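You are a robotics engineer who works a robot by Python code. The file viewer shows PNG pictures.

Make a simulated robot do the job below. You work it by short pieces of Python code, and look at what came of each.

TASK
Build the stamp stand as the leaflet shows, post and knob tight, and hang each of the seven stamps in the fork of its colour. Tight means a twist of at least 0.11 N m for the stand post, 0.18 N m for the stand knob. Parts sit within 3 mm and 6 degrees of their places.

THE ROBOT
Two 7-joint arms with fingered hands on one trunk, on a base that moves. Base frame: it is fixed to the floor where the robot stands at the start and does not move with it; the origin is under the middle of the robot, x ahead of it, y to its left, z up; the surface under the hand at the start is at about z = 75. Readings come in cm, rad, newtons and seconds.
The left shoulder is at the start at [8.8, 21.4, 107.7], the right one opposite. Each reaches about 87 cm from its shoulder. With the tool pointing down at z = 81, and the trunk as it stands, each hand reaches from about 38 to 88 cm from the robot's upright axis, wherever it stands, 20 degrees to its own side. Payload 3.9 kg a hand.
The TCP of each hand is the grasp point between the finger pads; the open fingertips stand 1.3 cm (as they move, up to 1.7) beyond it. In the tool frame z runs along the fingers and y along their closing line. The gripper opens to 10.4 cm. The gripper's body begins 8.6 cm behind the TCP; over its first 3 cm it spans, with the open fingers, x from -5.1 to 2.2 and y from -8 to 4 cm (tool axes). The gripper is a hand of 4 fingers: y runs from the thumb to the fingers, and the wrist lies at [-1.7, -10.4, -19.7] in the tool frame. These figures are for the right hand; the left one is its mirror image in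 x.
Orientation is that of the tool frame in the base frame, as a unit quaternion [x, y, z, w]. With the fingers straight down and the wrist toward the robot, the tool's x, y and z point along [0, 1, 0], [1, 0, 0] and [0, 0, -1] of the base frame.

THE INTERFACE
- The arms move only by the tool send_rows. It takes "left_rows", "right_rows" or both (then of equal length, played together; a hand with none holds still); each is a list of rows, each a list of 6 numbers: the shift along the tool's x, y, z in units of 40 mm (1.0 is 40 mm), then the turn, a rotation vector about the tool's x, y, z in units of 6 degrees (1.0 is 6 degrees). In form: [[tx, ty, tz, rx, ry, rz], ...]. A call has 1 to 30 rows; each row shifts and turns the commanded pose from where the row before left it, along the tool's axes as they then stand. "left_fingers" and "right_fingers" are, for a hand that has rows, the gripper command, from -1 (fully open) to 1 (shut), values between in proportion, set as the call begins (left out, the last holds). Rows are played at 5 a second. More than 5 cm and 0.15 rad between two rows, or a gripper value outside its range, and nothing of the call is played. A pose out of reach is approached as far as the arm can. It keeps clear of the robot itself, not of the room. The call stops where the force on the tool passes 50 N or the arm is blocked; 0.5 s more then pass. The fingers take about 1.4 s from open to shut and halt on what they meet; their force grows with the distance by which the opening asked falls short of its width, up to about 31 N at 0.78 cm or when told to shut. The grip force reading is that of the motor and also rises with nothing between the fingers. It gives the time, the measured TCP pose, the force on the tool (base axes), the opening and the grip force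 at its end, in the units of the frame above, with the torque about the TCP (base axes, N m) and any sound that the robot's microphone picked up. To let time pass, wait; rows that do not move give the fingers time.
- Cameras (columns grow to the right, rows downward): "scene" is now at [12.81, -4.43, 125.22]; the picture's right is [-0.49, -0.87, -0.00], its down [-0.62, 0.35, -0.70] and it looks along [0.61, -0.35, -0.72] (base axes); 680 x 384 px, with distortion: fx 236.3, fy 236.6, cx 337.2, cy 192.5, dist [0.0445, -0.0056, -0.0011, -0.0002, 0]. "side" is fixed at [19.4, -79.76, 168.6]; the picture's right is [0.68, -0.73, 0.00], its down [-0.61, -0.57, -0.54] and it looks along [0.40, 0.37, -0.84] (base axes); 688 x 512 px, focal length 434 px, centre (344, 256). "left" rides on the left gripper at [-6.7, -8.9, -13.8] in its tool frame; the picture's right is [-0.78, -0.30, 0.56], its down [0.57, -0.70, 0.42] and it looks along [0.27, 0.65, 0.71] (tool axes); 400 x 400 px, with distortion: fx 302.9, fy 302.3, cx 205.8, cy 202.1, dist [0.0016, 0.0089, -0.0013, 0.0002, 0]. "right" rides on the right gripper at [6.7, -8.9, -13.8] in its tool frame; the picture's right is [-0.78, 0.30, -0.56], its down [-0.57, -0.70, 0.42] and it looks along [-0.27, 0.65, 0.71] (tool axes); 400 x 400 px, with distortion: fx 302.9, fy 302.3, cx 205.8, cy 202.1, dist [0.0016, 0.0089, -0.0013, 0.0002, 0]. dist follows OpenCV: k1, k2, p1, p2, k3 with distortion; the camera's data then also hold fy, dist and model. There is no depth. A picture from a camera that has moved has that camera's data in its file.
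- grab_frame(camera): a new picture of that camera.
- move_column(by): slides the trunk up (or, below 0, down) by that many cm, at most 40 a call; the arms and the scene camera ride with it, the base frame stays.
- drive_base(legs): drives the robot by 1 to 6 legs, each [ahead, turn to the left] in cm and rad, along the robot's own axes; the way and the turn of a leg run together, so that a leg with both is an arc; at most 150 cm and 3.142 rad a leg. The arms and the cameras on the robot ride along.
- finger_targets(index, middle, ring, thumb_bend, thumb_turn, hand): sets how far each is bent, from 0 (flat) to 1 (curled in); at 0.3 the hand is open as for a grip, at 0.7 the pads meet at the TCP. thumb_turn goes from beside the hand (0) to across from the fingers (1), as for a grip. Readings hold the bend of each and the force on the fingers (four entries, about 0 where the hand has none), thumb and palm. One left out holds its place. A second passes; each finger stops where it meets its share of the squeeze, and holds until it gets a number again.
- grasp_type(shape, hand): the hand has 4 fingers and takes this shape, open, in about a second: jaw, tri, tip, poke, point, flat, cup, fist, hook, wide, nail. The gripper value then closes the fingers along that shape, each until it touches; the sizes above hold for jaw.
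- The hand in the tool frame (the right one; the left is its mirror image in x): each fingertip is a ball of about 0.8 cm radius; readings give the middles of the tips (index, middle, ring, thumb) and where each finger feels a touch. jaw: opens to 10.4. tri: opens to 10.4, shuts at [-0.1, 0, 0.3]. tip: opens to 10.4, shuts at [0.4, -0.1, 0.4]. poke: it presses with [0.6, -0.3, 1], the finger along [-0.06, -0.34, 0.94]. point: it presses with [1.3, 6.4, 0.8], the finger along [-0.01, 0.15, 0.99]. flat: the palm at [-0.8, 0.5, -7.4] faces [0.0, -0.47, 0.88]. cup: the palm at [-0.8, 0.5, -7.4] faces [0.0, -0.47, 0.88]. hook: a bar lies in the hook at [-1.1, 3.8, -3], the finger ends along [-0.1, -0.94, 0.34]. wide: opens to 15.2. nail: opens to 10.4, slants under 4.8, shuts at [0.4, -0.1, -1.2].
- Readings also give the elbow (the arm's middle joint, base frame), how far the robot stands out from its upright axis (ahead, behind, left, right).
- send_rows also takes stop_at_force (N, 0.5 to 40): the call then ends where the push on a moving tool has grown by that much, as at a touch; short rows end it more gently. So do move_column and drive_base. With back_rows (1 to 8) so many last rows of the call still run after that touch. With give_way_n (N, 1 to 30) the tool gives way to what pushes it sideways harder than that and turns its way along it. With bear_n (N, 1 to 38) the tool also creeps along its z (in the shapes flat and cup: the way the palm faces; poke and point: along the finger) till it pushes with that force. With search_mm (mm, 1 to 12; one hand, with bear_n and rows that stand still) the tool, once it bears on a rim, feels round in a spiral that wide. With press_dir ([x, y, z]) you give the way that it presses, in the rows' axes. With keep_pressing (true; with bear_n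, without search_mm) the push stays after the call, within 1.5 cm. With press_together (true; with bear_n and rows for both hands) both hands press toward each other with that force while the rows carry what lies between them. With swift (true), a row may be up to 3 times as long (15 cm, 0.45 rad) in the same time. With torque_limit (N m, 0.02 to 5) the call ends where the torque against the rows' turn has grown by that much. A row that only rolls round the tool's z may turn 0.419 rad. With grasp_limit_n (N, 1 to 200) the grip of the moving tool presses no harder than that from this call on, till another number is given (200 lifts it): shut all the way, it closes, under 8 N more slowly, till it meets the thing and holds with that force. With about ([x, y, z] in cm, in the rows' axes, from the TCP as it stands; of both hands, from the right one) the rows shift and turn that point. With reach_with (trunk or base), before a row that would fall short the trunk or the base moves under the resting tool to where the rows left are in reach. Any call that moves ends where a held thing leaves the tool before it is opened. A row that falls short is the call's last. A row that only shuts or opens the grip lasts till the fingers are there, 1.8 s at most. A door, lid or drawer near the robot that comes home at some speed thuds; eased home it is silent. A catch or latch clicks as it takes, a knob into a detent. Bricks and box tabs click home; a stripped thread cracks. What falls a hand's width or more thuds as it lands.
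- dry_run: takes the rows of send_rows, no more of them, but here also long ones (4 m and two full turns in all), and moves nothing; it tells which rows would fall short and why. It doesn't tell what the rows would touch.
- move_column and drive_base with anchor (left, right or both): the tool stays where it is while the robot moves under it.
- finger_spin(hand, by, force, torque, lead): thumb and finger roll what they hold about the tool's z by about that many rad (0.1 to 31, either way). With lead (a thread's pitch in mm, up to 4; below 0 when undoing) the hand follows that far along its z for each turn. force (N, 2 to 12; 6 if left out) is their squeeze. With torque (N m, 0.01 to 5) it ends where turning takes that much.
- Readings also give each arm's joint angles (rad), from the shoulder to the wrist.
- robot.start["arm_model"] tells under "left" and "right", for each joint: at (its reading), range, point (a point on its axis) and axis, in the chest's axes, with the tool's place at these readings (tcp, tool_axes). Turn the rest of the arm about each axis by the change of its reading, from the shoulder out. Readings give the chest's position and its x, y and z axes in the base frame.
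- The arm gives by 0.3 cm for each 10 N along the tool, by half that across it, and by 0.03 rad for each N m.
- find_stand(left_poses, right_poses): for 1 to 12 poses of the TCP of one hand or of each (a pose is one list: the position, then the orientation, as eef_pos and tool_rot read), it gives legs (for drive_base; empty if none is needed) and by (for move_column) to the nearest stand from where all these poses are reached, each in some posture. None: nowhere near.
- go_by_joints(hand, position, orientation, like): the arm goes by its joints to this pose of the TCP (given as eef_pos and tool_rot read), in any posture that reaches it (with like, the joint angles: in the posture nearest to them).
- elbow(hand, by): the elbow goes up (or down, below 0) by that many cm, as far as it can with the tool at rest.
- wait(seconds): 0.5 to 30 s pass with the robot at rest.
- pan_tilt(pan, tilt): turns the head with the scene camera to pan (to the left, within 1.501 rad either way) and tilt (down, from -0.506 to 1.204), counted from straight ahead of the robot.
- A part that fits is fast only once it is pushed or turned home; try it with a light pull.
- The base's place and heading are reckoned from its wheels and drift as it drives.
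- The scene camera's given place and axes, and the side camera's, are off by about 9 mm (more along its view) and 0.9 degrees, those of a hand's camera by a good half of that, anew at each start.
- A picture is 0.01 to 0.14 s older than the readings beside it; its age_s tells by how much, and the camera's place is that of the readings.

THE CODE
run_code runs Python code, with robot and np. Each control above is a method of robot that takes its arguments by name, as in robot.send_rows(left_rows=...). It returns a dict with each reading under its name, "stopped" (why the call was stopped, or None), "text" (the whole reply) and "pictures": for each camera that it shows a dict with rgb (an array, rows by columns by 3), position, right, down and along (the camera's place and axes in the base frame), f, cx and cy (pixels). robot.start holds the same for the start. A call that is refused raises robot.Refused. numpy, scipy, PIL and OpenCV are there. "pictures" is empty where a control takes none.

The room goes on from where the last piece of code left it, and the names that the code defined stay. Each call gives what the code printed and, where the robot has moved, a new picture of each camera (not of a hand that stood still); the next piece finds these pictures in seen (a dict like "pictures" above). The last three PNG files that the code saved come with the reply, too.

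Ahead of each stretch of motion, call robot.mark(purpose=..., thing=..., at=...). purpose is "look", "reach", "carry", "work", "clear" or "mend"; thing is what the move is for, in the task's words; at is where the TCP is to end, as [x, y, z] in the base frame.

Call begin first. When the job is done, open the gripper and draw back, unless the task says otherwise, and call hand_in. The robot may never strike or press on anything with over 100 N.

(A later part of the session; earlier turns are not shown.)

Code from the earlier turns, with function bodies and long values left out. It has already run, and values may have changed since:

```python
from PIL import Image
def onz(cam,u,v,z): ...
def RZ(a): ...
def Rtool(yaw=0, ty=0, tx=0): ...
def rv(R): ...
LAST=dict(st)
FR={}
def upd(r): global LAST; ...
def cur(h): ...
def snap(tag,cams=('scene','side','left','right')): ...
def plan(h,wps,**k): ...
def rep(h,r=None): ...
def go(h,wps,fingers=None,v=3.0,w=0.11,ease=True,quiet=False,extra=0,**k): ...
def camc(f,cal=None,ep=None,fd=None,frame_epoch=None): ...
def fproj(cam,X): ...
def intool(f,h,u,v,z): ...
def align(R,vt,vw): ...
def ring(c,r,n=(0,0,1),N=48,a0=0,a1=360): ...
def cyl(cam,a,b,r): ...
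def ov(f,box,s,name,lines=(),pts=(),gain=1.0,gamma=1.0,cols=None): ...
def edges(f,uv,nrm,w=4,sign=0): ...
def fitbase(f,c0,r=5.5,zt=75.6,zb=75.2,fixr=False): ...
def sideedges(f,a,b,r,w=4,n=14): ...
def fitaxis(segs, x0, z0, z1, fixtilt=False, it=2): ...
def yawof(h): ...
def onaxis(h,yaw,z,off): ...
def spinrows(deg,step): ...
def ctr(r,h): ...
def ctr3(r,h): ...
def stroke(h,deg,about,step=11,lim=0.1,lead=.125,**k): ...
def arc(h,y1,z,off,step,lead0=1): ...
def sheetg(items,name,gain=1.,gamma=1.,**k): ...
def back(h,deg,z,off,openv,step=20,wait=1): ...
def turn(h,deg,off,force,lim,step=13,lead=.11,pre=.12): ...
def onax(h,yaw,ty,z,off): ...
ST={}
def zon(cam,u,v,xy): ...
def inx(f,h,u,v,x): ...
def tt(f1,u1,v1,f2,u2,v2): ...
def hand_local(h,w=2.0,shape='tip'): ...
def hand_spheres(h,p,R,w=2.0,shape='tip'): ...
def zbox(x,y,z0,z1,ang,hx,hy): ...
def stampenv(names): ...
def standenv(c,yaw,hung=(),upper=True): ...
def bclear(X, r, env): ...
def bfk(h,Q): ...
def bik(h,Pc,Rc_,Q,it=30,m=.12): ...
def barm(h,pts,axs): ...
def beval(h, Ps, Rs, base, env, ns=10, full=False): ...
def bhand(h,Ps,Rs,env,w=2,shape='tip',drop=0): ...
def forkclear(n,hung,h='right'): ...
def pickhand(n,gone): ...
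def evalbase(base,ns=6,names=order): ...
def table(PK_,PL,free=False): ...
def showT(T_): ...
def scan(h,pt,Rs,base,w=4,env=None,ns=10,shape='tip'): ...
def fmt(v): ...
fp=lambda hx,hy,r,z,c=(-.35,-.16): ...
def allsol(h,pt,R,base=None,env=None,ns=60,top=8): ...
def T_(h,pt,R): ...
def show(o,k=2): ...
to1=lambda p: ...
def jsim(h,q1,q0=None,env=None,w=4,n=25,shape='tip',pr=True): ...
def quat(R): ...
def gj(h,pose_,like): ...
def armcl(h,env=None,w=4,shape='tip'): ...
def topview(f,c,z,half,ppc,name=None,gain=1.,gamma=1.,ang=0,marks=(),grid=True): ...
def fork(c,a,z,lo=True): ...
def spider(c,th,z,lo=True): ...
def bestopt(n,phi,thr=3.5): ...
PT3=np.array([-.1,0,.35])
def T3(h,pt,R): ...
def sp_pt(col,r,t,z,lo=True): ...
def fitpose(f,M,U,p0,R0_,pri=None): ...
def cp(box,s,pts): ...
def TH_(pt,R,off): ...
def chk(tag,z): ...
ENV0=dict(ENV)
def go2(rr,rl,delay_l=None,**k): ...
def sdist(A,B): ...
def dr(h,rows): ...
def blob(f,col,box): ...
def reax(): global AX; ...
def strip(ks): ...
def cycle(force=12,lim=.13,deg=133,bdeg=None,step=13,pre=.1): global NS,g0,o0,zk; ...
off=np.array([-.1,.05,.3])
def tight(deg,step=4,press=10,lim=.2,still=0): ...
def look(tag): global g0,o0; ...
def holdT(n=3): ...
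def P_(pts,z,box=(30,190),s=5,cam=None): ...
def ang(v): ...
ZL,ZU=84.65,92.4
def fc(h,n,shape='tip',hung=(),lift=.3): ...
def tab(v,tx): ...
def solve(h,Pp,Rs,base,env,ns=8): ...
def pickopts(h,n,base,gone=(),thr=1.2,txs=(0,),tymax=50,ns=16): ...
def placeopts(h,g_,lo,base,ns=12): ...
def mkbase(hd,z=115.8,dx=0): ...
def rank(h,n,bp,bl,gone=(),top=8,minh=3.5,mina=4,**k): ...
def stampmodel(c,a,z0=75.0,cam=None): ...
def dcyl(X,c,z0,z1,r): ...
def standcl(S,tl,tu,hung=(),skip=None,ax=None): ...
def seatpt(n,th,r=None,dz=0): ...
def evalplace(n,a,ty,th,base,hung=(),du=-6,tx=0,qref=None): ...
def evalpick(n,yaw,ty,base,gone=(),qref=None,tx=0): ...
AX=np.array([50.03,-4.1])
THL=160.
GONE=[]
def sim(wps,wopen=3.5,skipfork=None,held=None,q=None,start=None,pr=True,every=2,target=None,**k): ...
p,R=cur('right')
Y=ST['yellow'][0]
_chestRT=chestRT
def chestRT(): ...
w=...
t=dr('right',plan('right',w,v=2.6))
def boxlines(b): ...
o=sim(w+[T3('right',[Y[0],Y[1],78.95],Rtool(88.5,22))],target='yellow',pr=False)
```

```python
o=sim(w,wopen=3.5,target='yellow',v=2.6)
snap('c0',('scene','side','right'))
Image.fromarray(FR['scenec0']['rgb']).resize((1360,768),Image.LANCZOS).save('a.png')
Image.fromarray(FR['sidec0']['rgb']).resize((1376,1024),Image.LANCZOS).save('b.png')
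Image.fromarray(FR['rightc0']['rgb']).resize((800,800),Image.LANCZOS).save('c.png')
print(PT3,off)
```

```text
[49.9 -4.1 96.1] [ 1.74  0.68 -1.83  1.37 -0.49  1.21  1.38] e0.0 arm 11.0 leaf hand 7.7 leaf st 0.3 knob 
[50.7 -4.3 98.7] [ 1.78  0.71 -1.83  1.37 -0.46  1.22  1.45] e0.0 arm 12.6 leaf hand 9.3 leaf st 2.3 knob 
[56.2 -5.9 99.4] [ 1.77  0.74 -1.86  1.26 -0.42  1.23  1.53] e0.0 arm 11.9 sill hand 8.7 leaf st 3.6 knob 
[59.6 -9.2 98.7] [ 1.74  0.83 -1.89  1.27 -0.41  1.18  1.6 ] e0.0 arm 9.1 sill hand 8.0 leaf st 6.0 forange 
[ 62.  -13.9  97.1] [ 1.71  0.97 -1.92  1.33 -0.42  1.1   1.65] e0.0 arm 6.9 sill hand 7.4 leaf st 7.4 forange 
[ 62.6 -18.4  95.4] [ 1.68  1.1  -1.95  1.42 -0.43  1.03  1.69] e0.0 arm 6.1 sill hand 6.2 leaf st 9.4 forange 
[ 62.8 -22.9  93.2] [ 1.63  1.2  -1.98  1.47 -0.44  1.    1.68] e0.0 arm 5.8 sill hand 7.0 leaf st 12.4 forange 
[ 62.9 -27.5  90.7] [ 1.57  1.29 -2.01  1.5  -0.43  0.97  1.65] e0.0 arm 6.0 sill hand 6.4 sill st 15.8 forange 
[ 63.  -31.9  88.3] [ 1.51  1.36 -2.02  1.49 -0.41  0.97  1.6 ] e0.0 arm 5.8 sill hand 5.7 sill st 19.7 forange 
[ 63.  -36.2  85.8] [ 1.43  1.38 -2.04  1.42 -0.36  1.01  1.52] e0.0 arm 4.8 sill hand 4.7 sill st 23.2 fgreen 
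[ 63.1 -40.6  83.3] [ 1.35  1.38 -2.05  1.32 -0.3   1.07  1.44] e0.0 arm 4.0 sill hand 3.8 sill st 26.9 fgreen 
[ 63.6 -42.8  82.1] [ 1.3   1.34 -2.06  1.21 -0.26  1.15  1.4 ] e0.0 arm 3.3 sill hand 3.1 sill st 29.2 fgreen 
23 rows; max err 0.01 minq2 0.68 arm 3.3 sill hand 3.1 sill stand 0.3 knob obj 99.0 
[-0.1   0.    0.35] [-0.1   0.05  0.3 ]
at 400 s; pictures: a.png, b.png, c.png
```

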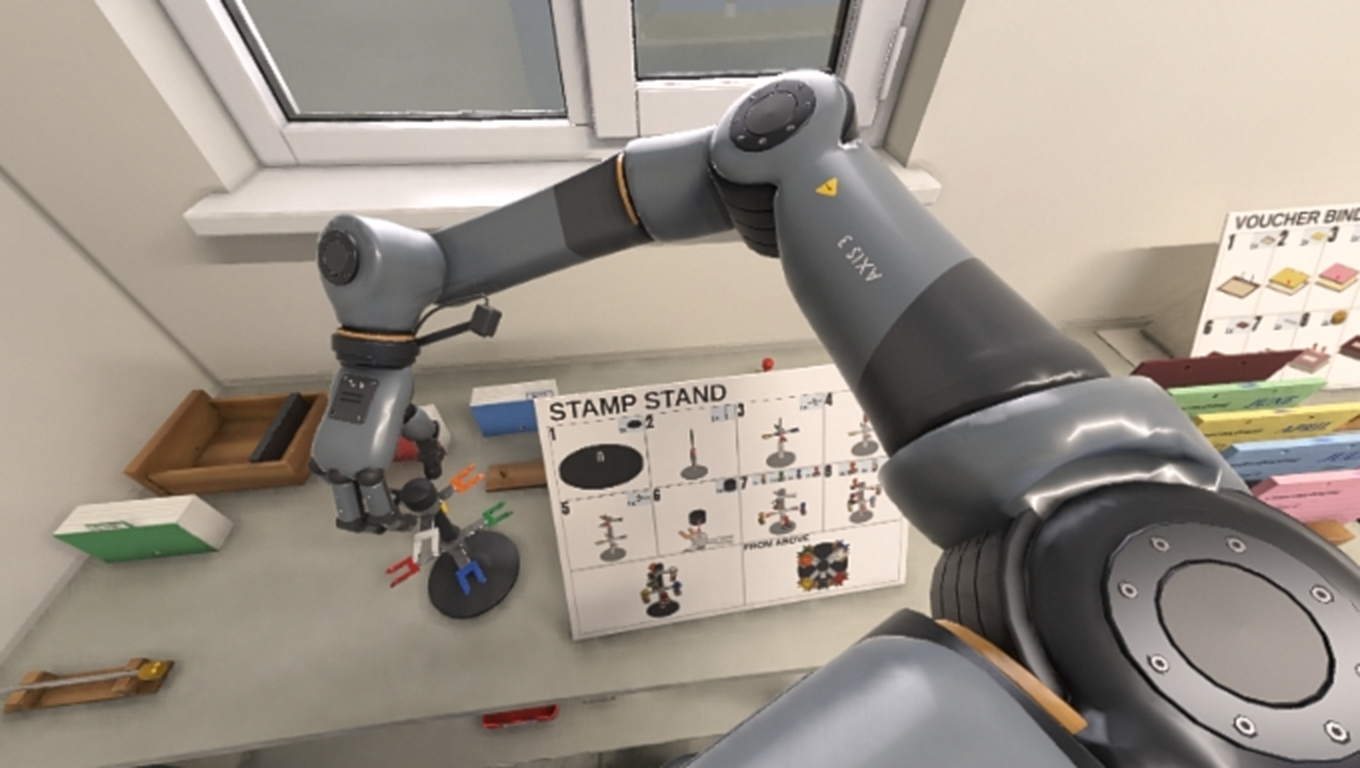

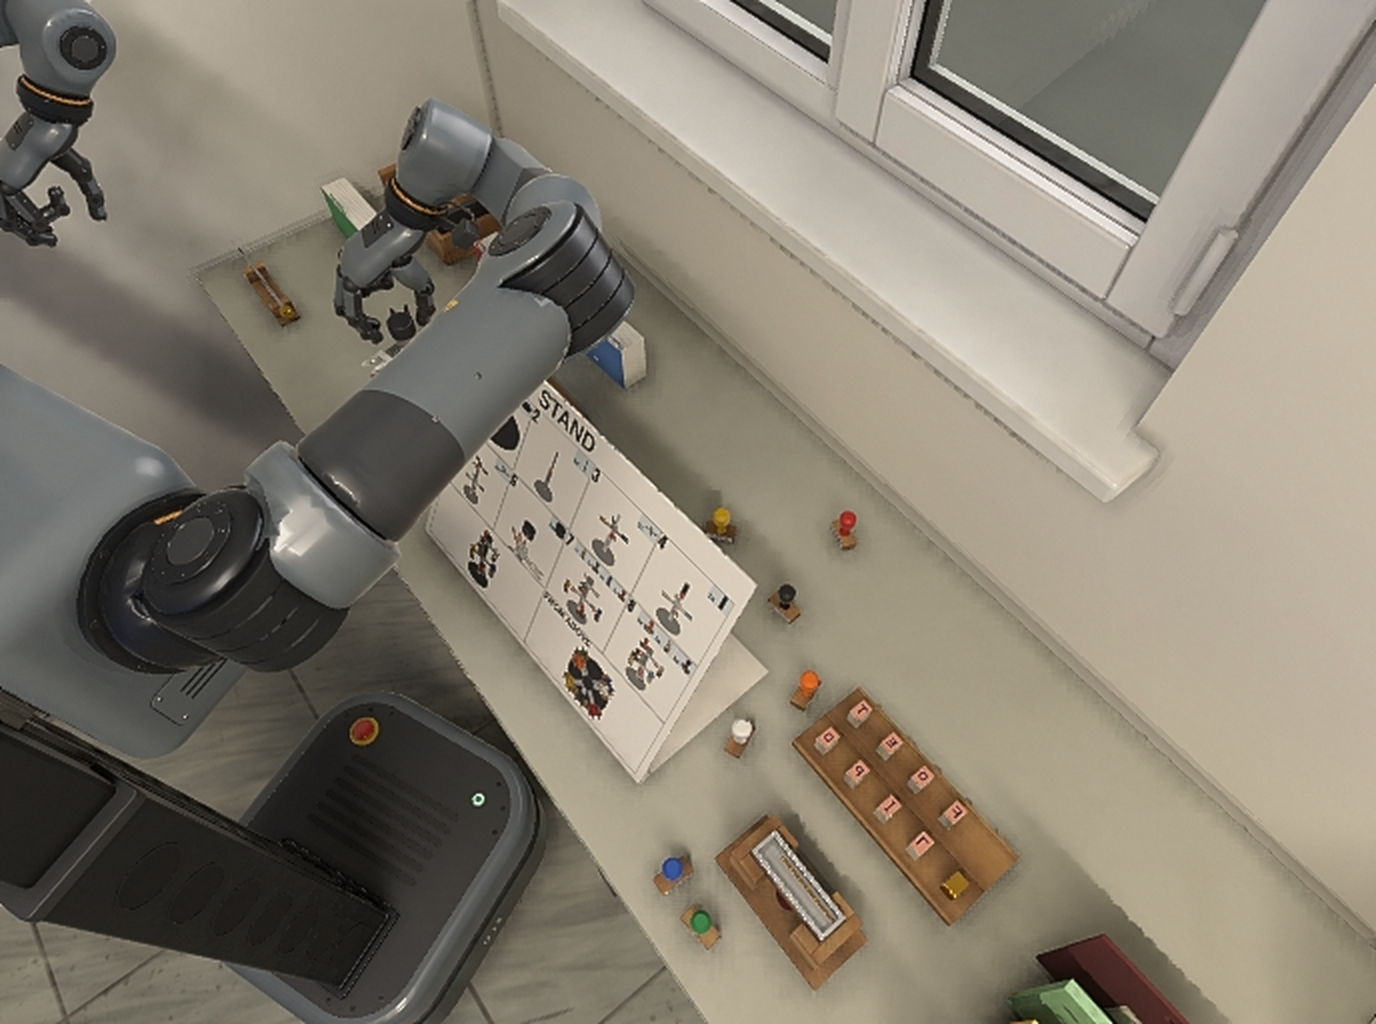

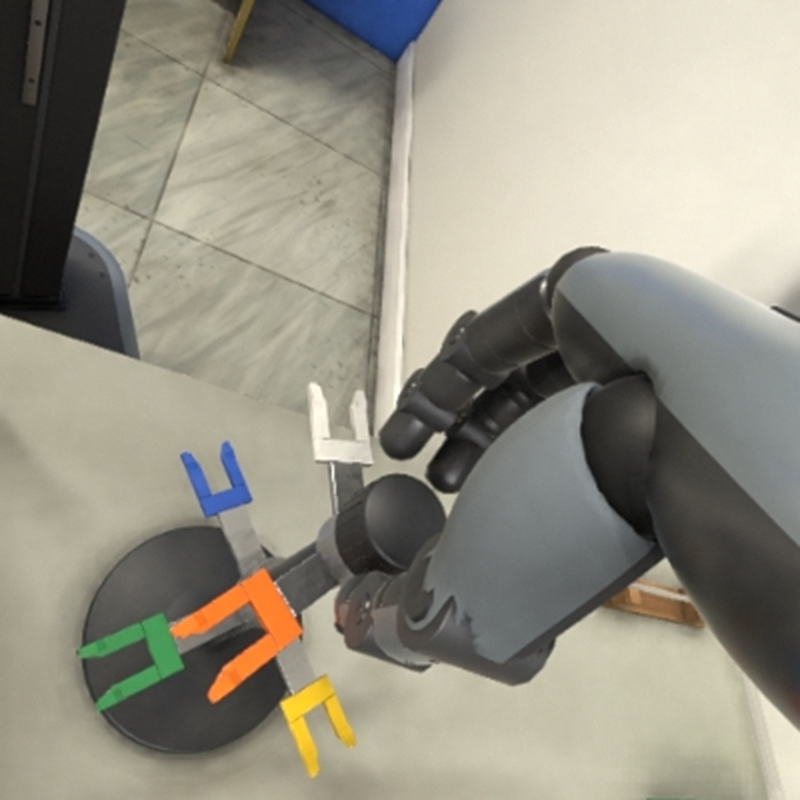

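```python
robot.mark(purpose='reach',thing='yellow stamp',at=[float(x) for x in T3('right',[Y[0],Y[1],78.95],Rtool(88.5,22))[0]])
r=go('right',w,v=2.6,fingers=.3)
snap('y0',('scene','side','right'))
f=FR['righty0']
ov(f,np.array([100,170,260,330]),6,'a.png',stampmodel(Y,ST['yellow'][1]))
print(fproj(camc(f),np.array([[Y[0],Y[1],78.]])))
```

```text
right t 405.1 pos [ 63.86 -42.75  81.84] z [-0.291, 0.013, -0.957] yaw 88.6 F [0.7, 0.5, 0.2] T [0.01, -0.04, -0.02] w 3.63 gf 0.0 stop None
   tips [[0.87, 2.63, 0.38], [-1.1, 2.56, 0.42], [-2.97, -0.67, -5.3], [-0.01, -2.69, 0.27]] ff [0.1, 0.0, 0.1, 0.0, 0.0, 0.1] q [1.267, 1.323, -2.026, 1.182, -0.265, 1.154, 1.396] chest [5.97, -21.18, 116.23]
[[184.94 281.01]]
at 405 s; pictures: scene, right, side, a.png
```

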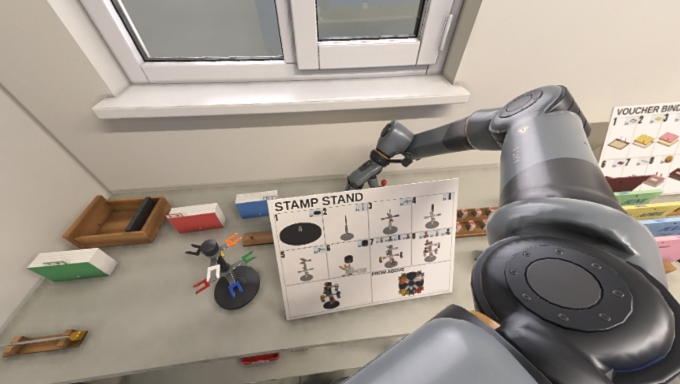

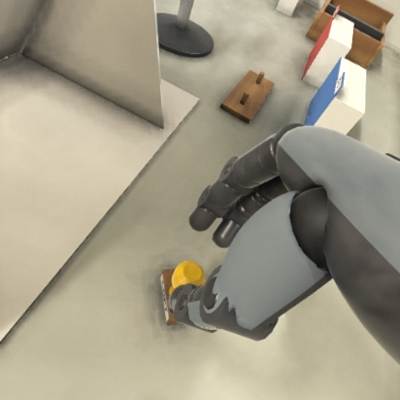

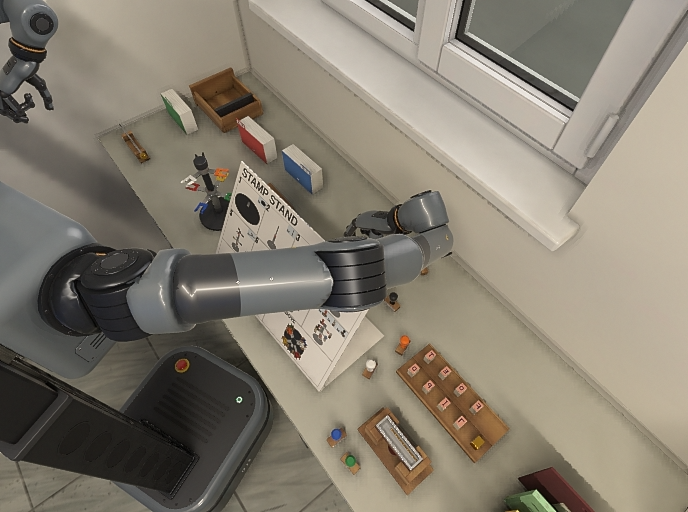

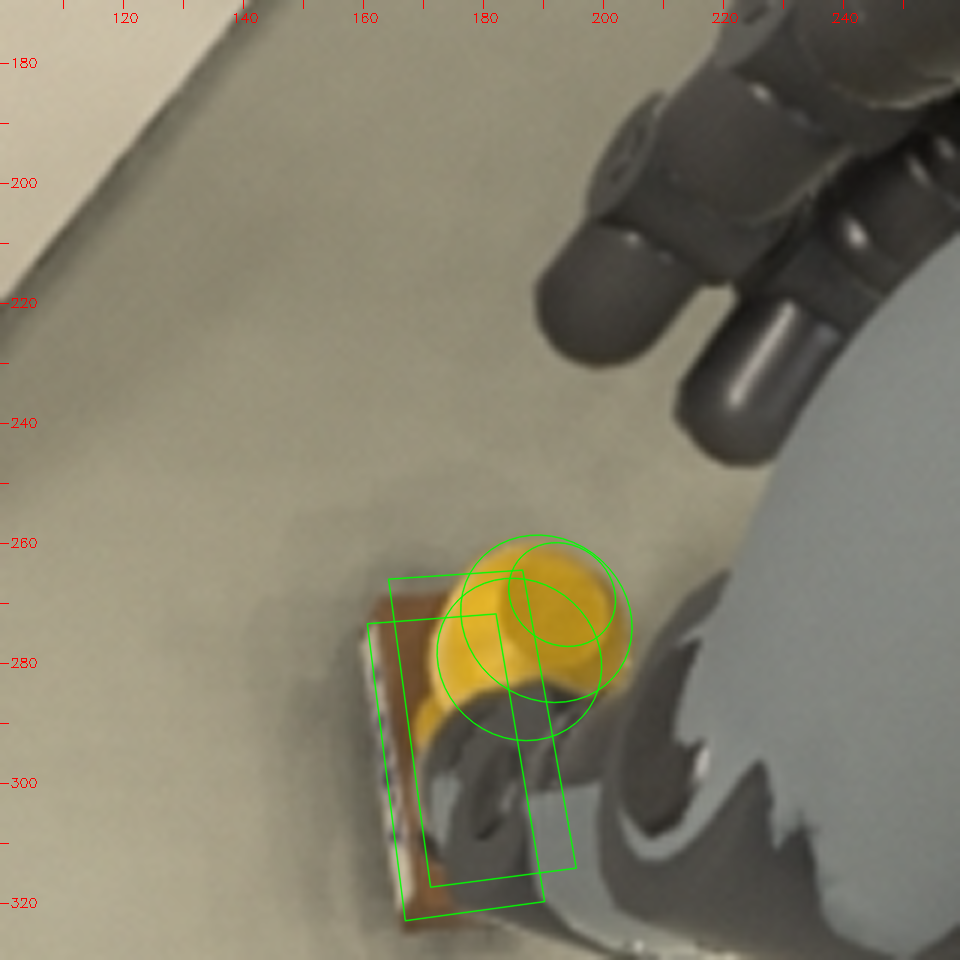

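```python
f=FR['righty0']; c=camc(f)
m=fproj(c,np.array([[Y[0],Y[1],80.1]]))[0]; print(m)
Yn=onz(c,m[0]-1.0,m[1]+1.5,80.1); print(Yn,Y)
p,R=cur('right'); print('pinch now',p+R@PT3)
w2=[T3('right',[Yn[0],Yn[1],78.95],Rtool(88.5,22))]
o=sim(w2,wopen=3.6,target='yellow',v=1.0,every=1)
```

```text
[193.27 268.45]
[ 63.56 -43.04  80.1 ] [ 63.58 -42.91  79.2 ]
pinch now [ 63.85 -42.75  81.48]
[ 63.8 -42.8  81.6] [ 1.26  1.31 -2.03  1.16 -0.26  1.16  1.39] e0.0 arm 3.3 sill hand 3.2 sill st 29.3 fgreen 
[ 63.8 -42.8  81. ] [ 1.25  1.28 -2.03  1.13 -0.25  1.19  1.39] e0.0 arm 3.5 sill hand 3.4 sill st 29.3 fgreen 
[ 63.7 -42.9  80.2] [ 1.23  1.25 -2.04  1.08 -0.23  1.21  1.39] e0.0 arm 4.0 sill hand 3.6 table st 29.4 fgreen 
[ 63.6 -43.   79.6] [ 1.21  1.22 -2.04  1.04 -0.22  1.24  1.39] e0.0 arm 4.0 leaf hand 3.0 table st 29.5 fgreen 
[ 63.6 -43.   79.3] [ 1.21  1.21 -2.05  1.03 -0.21  1.25  1.39] e0.0 arm 3.9 leaf hand 2.7 table st 29.5 fgreen 
5 rows; max err 0.01 minq2 1.21 arm 3.3 sill hand 2.7 table stand 29.3 fgreen obj 99.0
at 405 s; pictures: none, as the robot has not moved
```

```python
r=go('right',w2,v=1.0,fingers=.33)
snap('y1',('right',))
f=FR['righty1']
ov(f,np.array([110,160,270,320]),6,'a.png',stampmodel(Yn,ST['yellow'][1]))
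p,R=cur('right'); print('pinch now',p+R@PT3)
```

```text
right t 406.5 pos [ 63.59 -43.06  79.19] z [-0.373, 0.007, -0.928] yaw 88.6 F [-0.9, 0.1, -0.1] T [-0.03, 0.0, 0.01] w 3.55 gf 0.0 stop None
   tips [[0.93, 2.49, 0.32], [-1.09, 2.51, 0.32], [-2.97, -0.67, -5.3], [-0.01, -2.69, 0.27]] ff [0.0, 0.0, 0.0, 0.1, 0.0, 0.1] q [1.204, 1.213, -2.04, 1.03, -0.22, 1.244, 1.395] chest [5.98, -21.17, 116.23]
pinch now [ 63.55 -43.06  78.83]
at 406 s; pictures: scene, right, side, a.png
```

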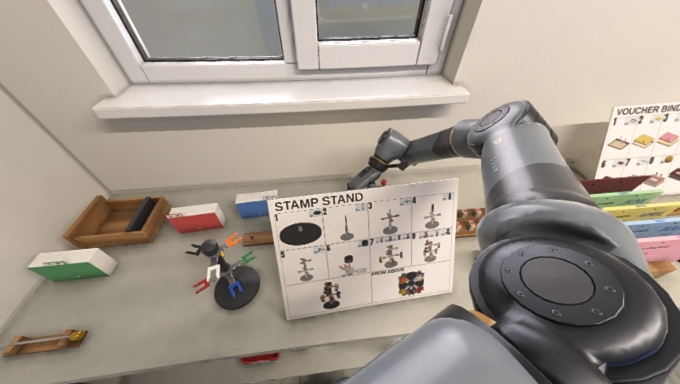

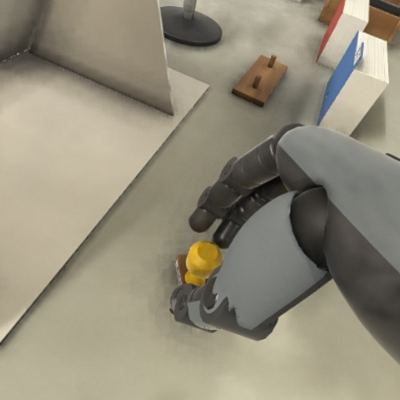

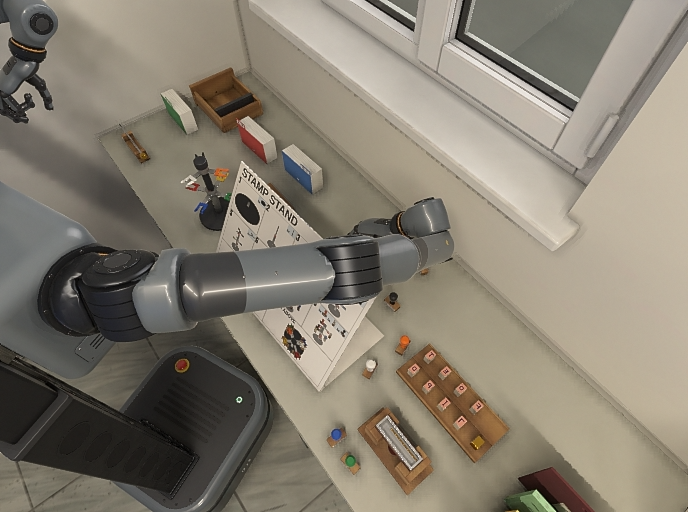

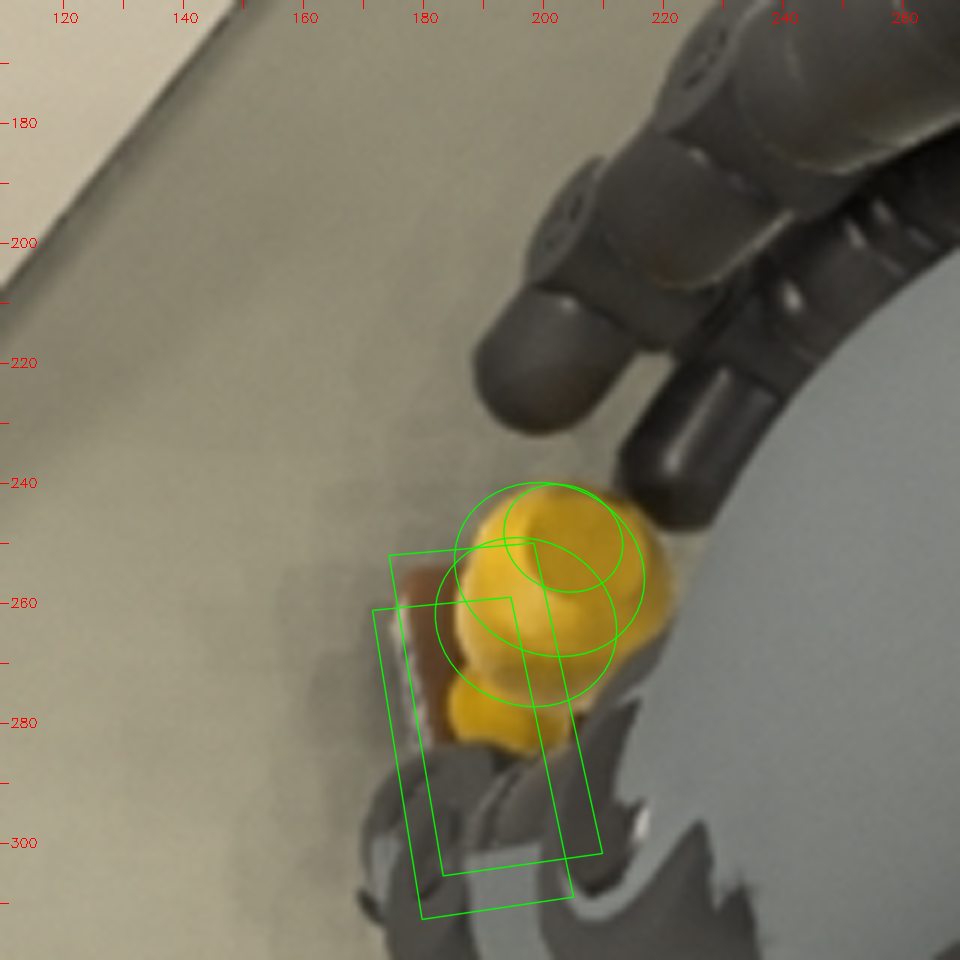

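```python
f=FR['righty1']; c=camc(f)
m=fproj(c,np.array([[Yn[0],Yn[1],80.1]]))[0]
Y2=onz(c,m[0]+3.7,m[1]+.5,80.1); print(Y2)
p,R=cur('right'); print(R.T@(np.r_[Y2[:2],78.95]-p))
tp=np.array(LAST['right_finger tips']) if 'right_finger tips' in LAST else None
print([k for k in LAST.keys()])
ov(f,np.array([150,180,260,290]),8,'a.png',stampmodel(Y2,ST['yellow'][1])+[ring(np.r_[Y2[:2],76.4],.75),ring(np.r_[Y2[:2],77.0],.4)],pts=[p+R@np.array(t) for t in [[0.93,2.49,.32],[-1.09,2.51,.32],[-.01,-2.69,.27]]])
```

```text
[ 63.77 -42.98  80.1 ]
[-0.25  0.08  0.16]
['stopped', 'text', 'time', 'left_eef_pos', 'left_tool_rot', 'left_ft_force', 'left_wrist_torque', 'left_grip_width', 'left_grip_force', 'left_shape', 'left_bend', 'left_finger forces', 'left_fingertips', 'left_joint angles', 'left_elbow', 'right_eef_pos', 'right_tool_rot', 'right_ft_force', 'right_wrist_torque', 'right_grip_width', 'right_grip_force', 'right_shape', 'right_bend', 'right_finger forces', 'right_fingertips', 'right_joint angles', 'right_elbow', 'trunk travel left (down, up)', 'robot x, y, heading', 'stands out', 'chest position', 'chest axes', 'head pan, tilt', 'pictures', 'arm_model', "left joints allow a turn about the tool's z of", 'left_mean force', 'left_touch', 'right_mean force', 'stopped in row 10 (left hand)', 'fingers rolled', 'strokes', 'stopped in row 15 (left hand)', 'left_still pressing with', "right joints allow a turn about the tool's z of", 'right_touch', 'stopped in row 6 (right hand)', 'stopped in row 7 (right hand)', 'stopped in row 3 (right hand)', 'stopped in row 4 (right hand)', 'the right tool went since the first touch', 'stopped in row 7 (left hand)', 'the left tool went since the first touch', 'stopped in row 2 (left hand)', 'stopped in row 9 (right hand)', 'right_still pressing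 with']
at 406 s; pictures: a.png
```

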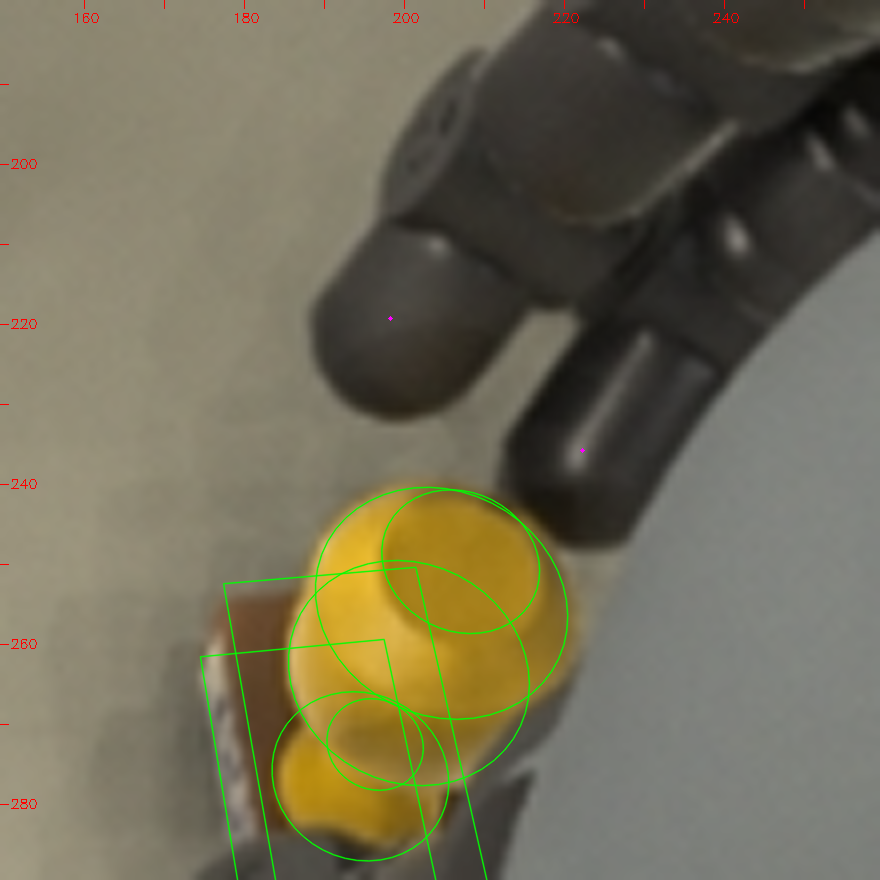

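```python
p,R=cur('right')
d=np.r_[Y2[:2],78.95]-(p+R@PT3); print(d)
rows=[[float(x) for x in np.r_[R.T@d/4,0,0,0]]]+[[0.]*6]*6
r=upd(robot.send_rows(right_rows=rows,right_fingers=1,grasp_limit_n=7.5)); rep('right')
print(LAST['right_touch'])
snap('y2',('right',))
f=FR['righty2']; p,R=cur('right')
ov(f,np.array([150,190,260,300]),8,'a.png',stampmodel(Y2,ST['yellow'][1]),pts=[p+R@np.array(t) for t in LAST['right_fingertips']])
```

```text
[0.21 0.08 0.12]
right t 408.4 pos [ 63.84 -42.97  79.48] z [-0.373, 0.005, -0.928] yaw 88.7 F [-1.0, -0.7, 0.8] T [0.02, -0.01, 0.01] w 0.94 gf 6.5 stop None
   tips [[0.79, 0.98, 0.55], [-1.07, 0.96, 0.46], [-2.97, -0.69, -5.9], [0.06, -1.93, 0.3]] ff [5.1, 1.6, 0.2, 0.0, 6.2, 0.0] q [1.206, 1.208, -2.039, 1.021, -0.218, 1.25, 1.398] chest [5.97, -21.17, 116.23]
[[0.56, 0.69, 0.39], [-0.7, 0.52, 0.38], None, [0.0, -1.17, 0.27]]
at 408 s; pictures: scene, right, side, a.png
```

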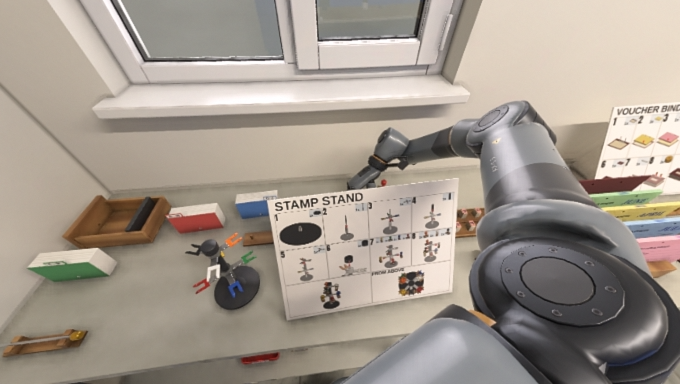

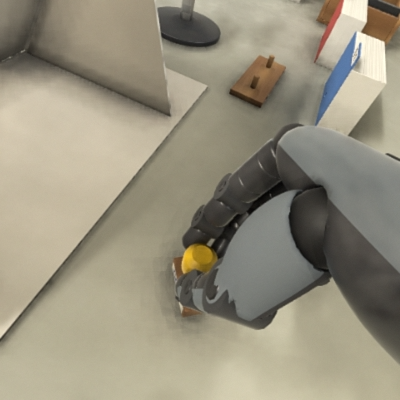

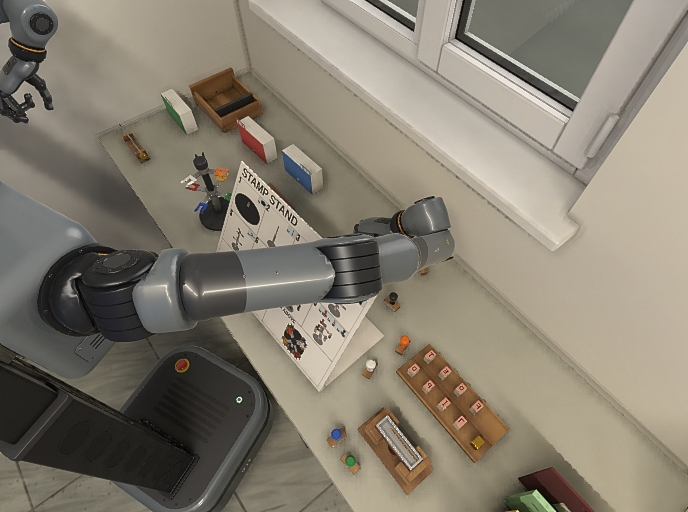

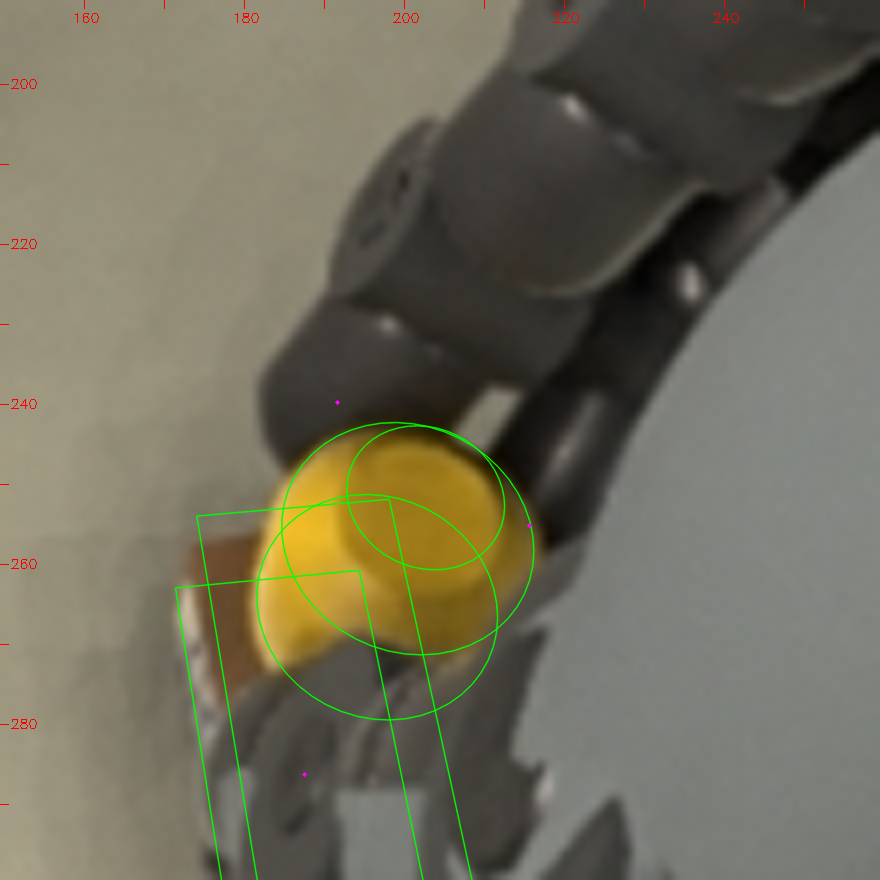

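```python
HS={}
def seths(n,c,a,zu=78.35):
    p,R=cur('right'); HS['n']=n; HS['p']=R.T@(np.r_[c[:2],zu]-p); HS['R']=R.T@RZ(a)
def toolfor(pt,a,tilt=None):
    Rs=RZ(a) if tilt is None else tilt@RZ(a)
    R=Rs@HS['R'].T; return (np.array(pt,float)-R@HS['p'],R)
def heldsph():
    S=[(0,0,.9,1.0),(0,0,-.7,.4)]+[(x,0,-2.65,1.05) for x in (-1.1,0,1.1)]
    S=np.array(S,float); return np.c_[S[:,:3]@HS['R'].T+HS['p'],S[:,3]]
def heldnow(p=None,R=None):
    if p is None: p,R=cur('right')
    return p+R@HS['p'],R@HS['R']
def stampl(P,Rs):
    L=stampmodel([0,0],0,-3.35)+[ring(np.r_[0,0,-1.95],.75),ring(np.r_[0,0,-1.35],.4)]
    L+=[np.array([(x,y,-3.35),(x,y,-1.95)]) for x in (-1.87,1.87) for y in (-.87,.87)]
    return [l@Rs.T+P for l in L]
c=camc(FR['righty2']); m=fproj(c,np.array([[Y2[0],Y2[1],80.1]]))[0]
Y3=onz(c,m[0]-.6,m[1]+2.2,80.1); print(Y3)
seths('yellow',Y3,-61.5); print(HS)
GONE.append('yellow')
ay=25-90  # stamp long axis at the fork
pre=toolfor(seatpt('yellow',THL,8.6,.45),ay); print(pre[0],yawof(pre[1]))
p,R=cur('right')
w=[(p+[-.2,.2,2.2],Rtool(88.5,19)),(np.array([63.0,-38.5,84.3]),Rtool(88,15)),(np.array([62.9,-28,88]),Rtool(87,12)),(np.array([62.5,-16,90]),Rtool(86,14)),(np.array([61.2,-6,88.5]),Rtool(85,19)),pre]
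o=sim(w,wopen=1.2,held=heldsph(),v=2.6,every=1)
```

```text
[ 63.77 -43.13  80.1 ]
{'n': 'yellow', 'p': array([-0.36, -0.16,  1.07]), 'R': array([[-0.46, -0.8 ,  0.37],
       [-0.87,  0.5 , -0.  ],
       [-0.18, -0.33, -0.93]])}
Traceback (most recent call last):
  File "code183", line 22, in <module>
    pre=toolfor(seatpt('yellow',THL,8.6,.45),ay); print(pre[0],yawof(pre[1]))
                                                               ~~~~~^^^^^^^^
  File "code24", line 3, in yawof
    y=cur(h)[1][:,1]; return np.degrees(np.arctan2(y[1],y[0]))
      ~~~^^^
  File "code9", line 9, in cur
    def cur(h): return np.array(LAST[h+'_eef_pos'],float),Rot.from_quat(LAST[h+'_tool_rot']).as_matrix()
                                     ~^~~~~~~~~~~
numpy._core._exceptions._UFuncNoLoopError: ufunc 'add' did not contain a loop with signature matching types (dtype('float64'), dtype('<U8')) -> None
at 408 s; pictures: none, as the robot has not moved
```

```python
def yw(R): return np.degrees(np.arctan2(R[1,1],R[0,1]))%360
print(pre[0],yw(pre[1]))
p,R=cur('right')
w=[(p+[-.2,.2,2.2],Rtool(88.5,19)),(np.array([63.0,-38.5,84.3]),Rtool(88,15)),(np.array([62.9,-28,88]),Rtool(87,12)),(np.array([62.5,-16,90]),Rtool(86,14)),(np.array([61.2,-6,88.5]),Rtool(85,19)),pre]
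o=sim(w,wopen=1.2,held=heldsph(),v=2.6,every=1)
```

```text
[57.9  -0.31 86.23] 85.15028078368374
[ 63.8 -42.9  80.4] [ 1.23  1.24 -2.04  1.07 -0.24  1.23  1.4 ] e0.0 arm 3.6 sill hand 3.5 sill st 29.8 fgreen obj 9.0 blackb
[ 63.6 -42.7  81.9] [ 1.27  1.31 -2.03  1.16 -0.27  1.18  1.42] e0.0 arm 3.1 sill hand 2.9 sill st 29.4 fgreen obj 9.4 blackb
[ 63.2 -40.8  83.3] [ 1.31  1.35 -2.02  1.27 -0.3   1.11  1.46] e0.0 arm 3.4 sill hand 3.3 sill st 27.5 fgreen obj 11.5 blackb
[ 63.  -38.2  84.4] [ 1.35  1.37 -2.01  1.36 -0.34  1.04  1.52] e0.0 arm 4.3 sill hand 4.1 sill st 25.2 fgreen obj 14.2 blackb
[ 63.  -35.9  85.4] [ 1.39  1.37 -2.01  1.41 -0.35  1.    1.57] e0.0 arm 4.7 sill hand 4.6 sill st 23.3 fgreen obj 16.3 leaf
[ 62.9 -33.6  86.3] [ 1.42  1.36 -2.    1.44 -0.37  0.96  1.63] e0.0 arm 5.3 sill hand 5.2 sill st 21.3 fgreen obj 15.6 leaf
[ 62.9 -31.2  87.1] [ 1.45  1.34 -2.    1.47 -0.39  0.92  1.68] e0.0 arm 6.0 sill hand 5.2 leaf st 19.4 fgreen obj 13.9 rack
[ 62.9 -28.8  87.8] [ 1.48  1.31 -2.    1.49 -0.4   0.88  1.73] e0.0 arm 6.6 sill hand 5.0 leaf st 17.5 forange obj 12.3 rack
[ 62.9 -26.3  88.4] [ 1.5   1.27 -1.99  1.5  -0.4   0.86  1.78] e0.0 arm 6.9 sill hand 4.9 leaf st 15.4 forange obj 10.8 bluebox
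[ 62.8 -23.9  89. ] [ 1.53  1.22 -1.99  1.49 -0.4   0.84  1.83] e0.0 arm 7.0 sill hand 5.1 leaf st 13.4 forange obj 9.4 bluebox
[ 62.7 -21.4  89.5] [ 1.55  1.17 -1.99  1.48 -0.39  0.83  1.88] e0.0 arm 7.1 sill hand 5.2 leaf st 11.5 forange obj 8.5 bluebox
[ 62.6 -18.9  89.8] [ 1.56  1.11 -1.99  1.46 -0.39  0.81  1.92] e0.0 arm 7.2 sill hand 5.2 leaf st 9.8 forange obj 7.7 bluebox
[ 62.5 -16.4  90. ] [ 1.58  1.06 -1.98  1.44 -0.38  0.79  1.96] e0.0 arm 7.4 sill hand 5.2 leaf st 8.4 forange obj 7.5 bluebox
[ 62.4 -14.   89.9] [ 1.58  0.99 -1.98  1.4  -0.36  0.79  1.99] e0.0 arm 7.5 sill hand 5.0 leaf st 7.4 forange obj 7.9 bluebox
[ 62.1 -11.4  89.6] [ 1.58  0.91 -1.97  1.35 -0.34  0.79  2.02] e0.0 arm 7.7 sill hand 4.7 leaf st 6.8 forange obj 7.1 fgreen
[61.8 -8.9 89.2] [ 1.57  0.84 -1.97  1.3  -0.31  0.79  2.05] e0.0 arm 8.1 sill hand 4.3 leaf st 6.8 forange obj 6.6 fyellow
[61.3 -6.6 88.6] [ 1.57  0.77 -1.97  1.24 -0.29  0.79  2.07] e0.0 arm 8.5 sill hand 3.8 leaf st 5.3 fyellow obj 4.5 fyellow
[60.6 -4.4 88. ] [ 1.56  0.7  -1.97  1.2  -0.27  0.78  2.09] e0.0 arm 8.2 leaf hand 3.8 leaf st 3.7 fyellow obj 2.7 fyellow
[59.4 -2.3 87.2] [ 1.55  0.65 -1.97  1.17 -0.26  0.77  2.11] e0.0 arm 7.2 leaf hand 4.1 leaf st 2.5 fyellow obj 1.4 fyellow
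[58.4 -0.9 86.6] [ 1.54  0.61 -1.97  1.16 -0.26  0.75  2.13] e0.0 arm 6.3 leaf hand 4.7 leaf st 1.3 fyellow obj 1.3 fyellow
[57.9 -0.3 86.2] [ 1.54  0.59 -1.97  1.16 -0.25  0.74  2.14] e0.0 arm 5.9 leaf hand 5.0 leaf st 0.8 fyellow obj 1.1 fyellow
21 rows; max err 0.01 minq2 0.59 arm 3.1 sill hand 2.9 sill stand 0.8 fyellow obj 1.1 fyellow
at 408 s; pictures: none, as the robot has not moved
```

```python
pre=toolfor(seatpt('yellow',THL,8.7,.45),ay)
w=[(p+[-.2,.2,2.2],Rtool(88.5,19)),(np.array([63.0,-38.5,84.3]),Rtool(88,15)),(np.array([62.9,-28,88]),Rtool(87,12)),(np.array([62.7,-16,90]),Rtool(86,14)),(np.array([61.8,-4.5,88.3]),Rtool(85,19)),pre]
o=sim(w,wopen=1.2,held=heldsph(),v=2.6,pr=False)
robot.mark(purpose='carry',thing='yellow stamp',at=[float(x) for x in toolfor(seatpt('yellow',THL),ay)[0]])
r=go('right',w,v=2.6)
print(LAST['right_touch'])
snap('y3',('scene','side','right'))
f=FR['righty3']; P,Rs=heldnow()
ov(f,np.array([110,170,270,330]),6,'a.png',stampl(P,Rs)+spider(AX,THL,ZL,True))
u=fproj(camc(FR['sceney3']),P[None])[0].astype(int)
ov(FR['sceney3'],np.array([u[0]-40,u[1]-35,u[0]+40,u[1]+45]),12,'b.png',stampl(P,Rs)+spider(AX,THL,ZL,True))
```

```text
21 rows; max err 0.01 minq2 0.59 arm 3.1 sill hand 2.9 sill stand 0.8 fyellow obj 1.2 fyellow
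right t 413.1 pos [57.93 -0.27 86.06] z [-0.372, 0.026, -0.928] yaw 85.2 F [-0.4, -0.3, 0.4] T [0.0, 0.02, 0.04] w 0.86 gf 7.4 stop None
   tips [[0.79, 0.98, 0.55], [-1.07, 0.96, 0.46], [-2.95, -0.4, -6.49], [0.11, -1.78, 0.31]] ff [6.1, 2.0, 0.0, 0.1, 7.5, 0.1] q [1.543, 0.588, -1.969, 1.157, -0.25, 0.744, 2.133] chest [5.98, -21.16, 116.21]
[[0.54, 0.61, 0.48], [-0.79, 0.47, 0.36], None, [0.01, -1.18, 0.29]]
at 413 s; pictures: scene, right, side, a.png, b.png
```

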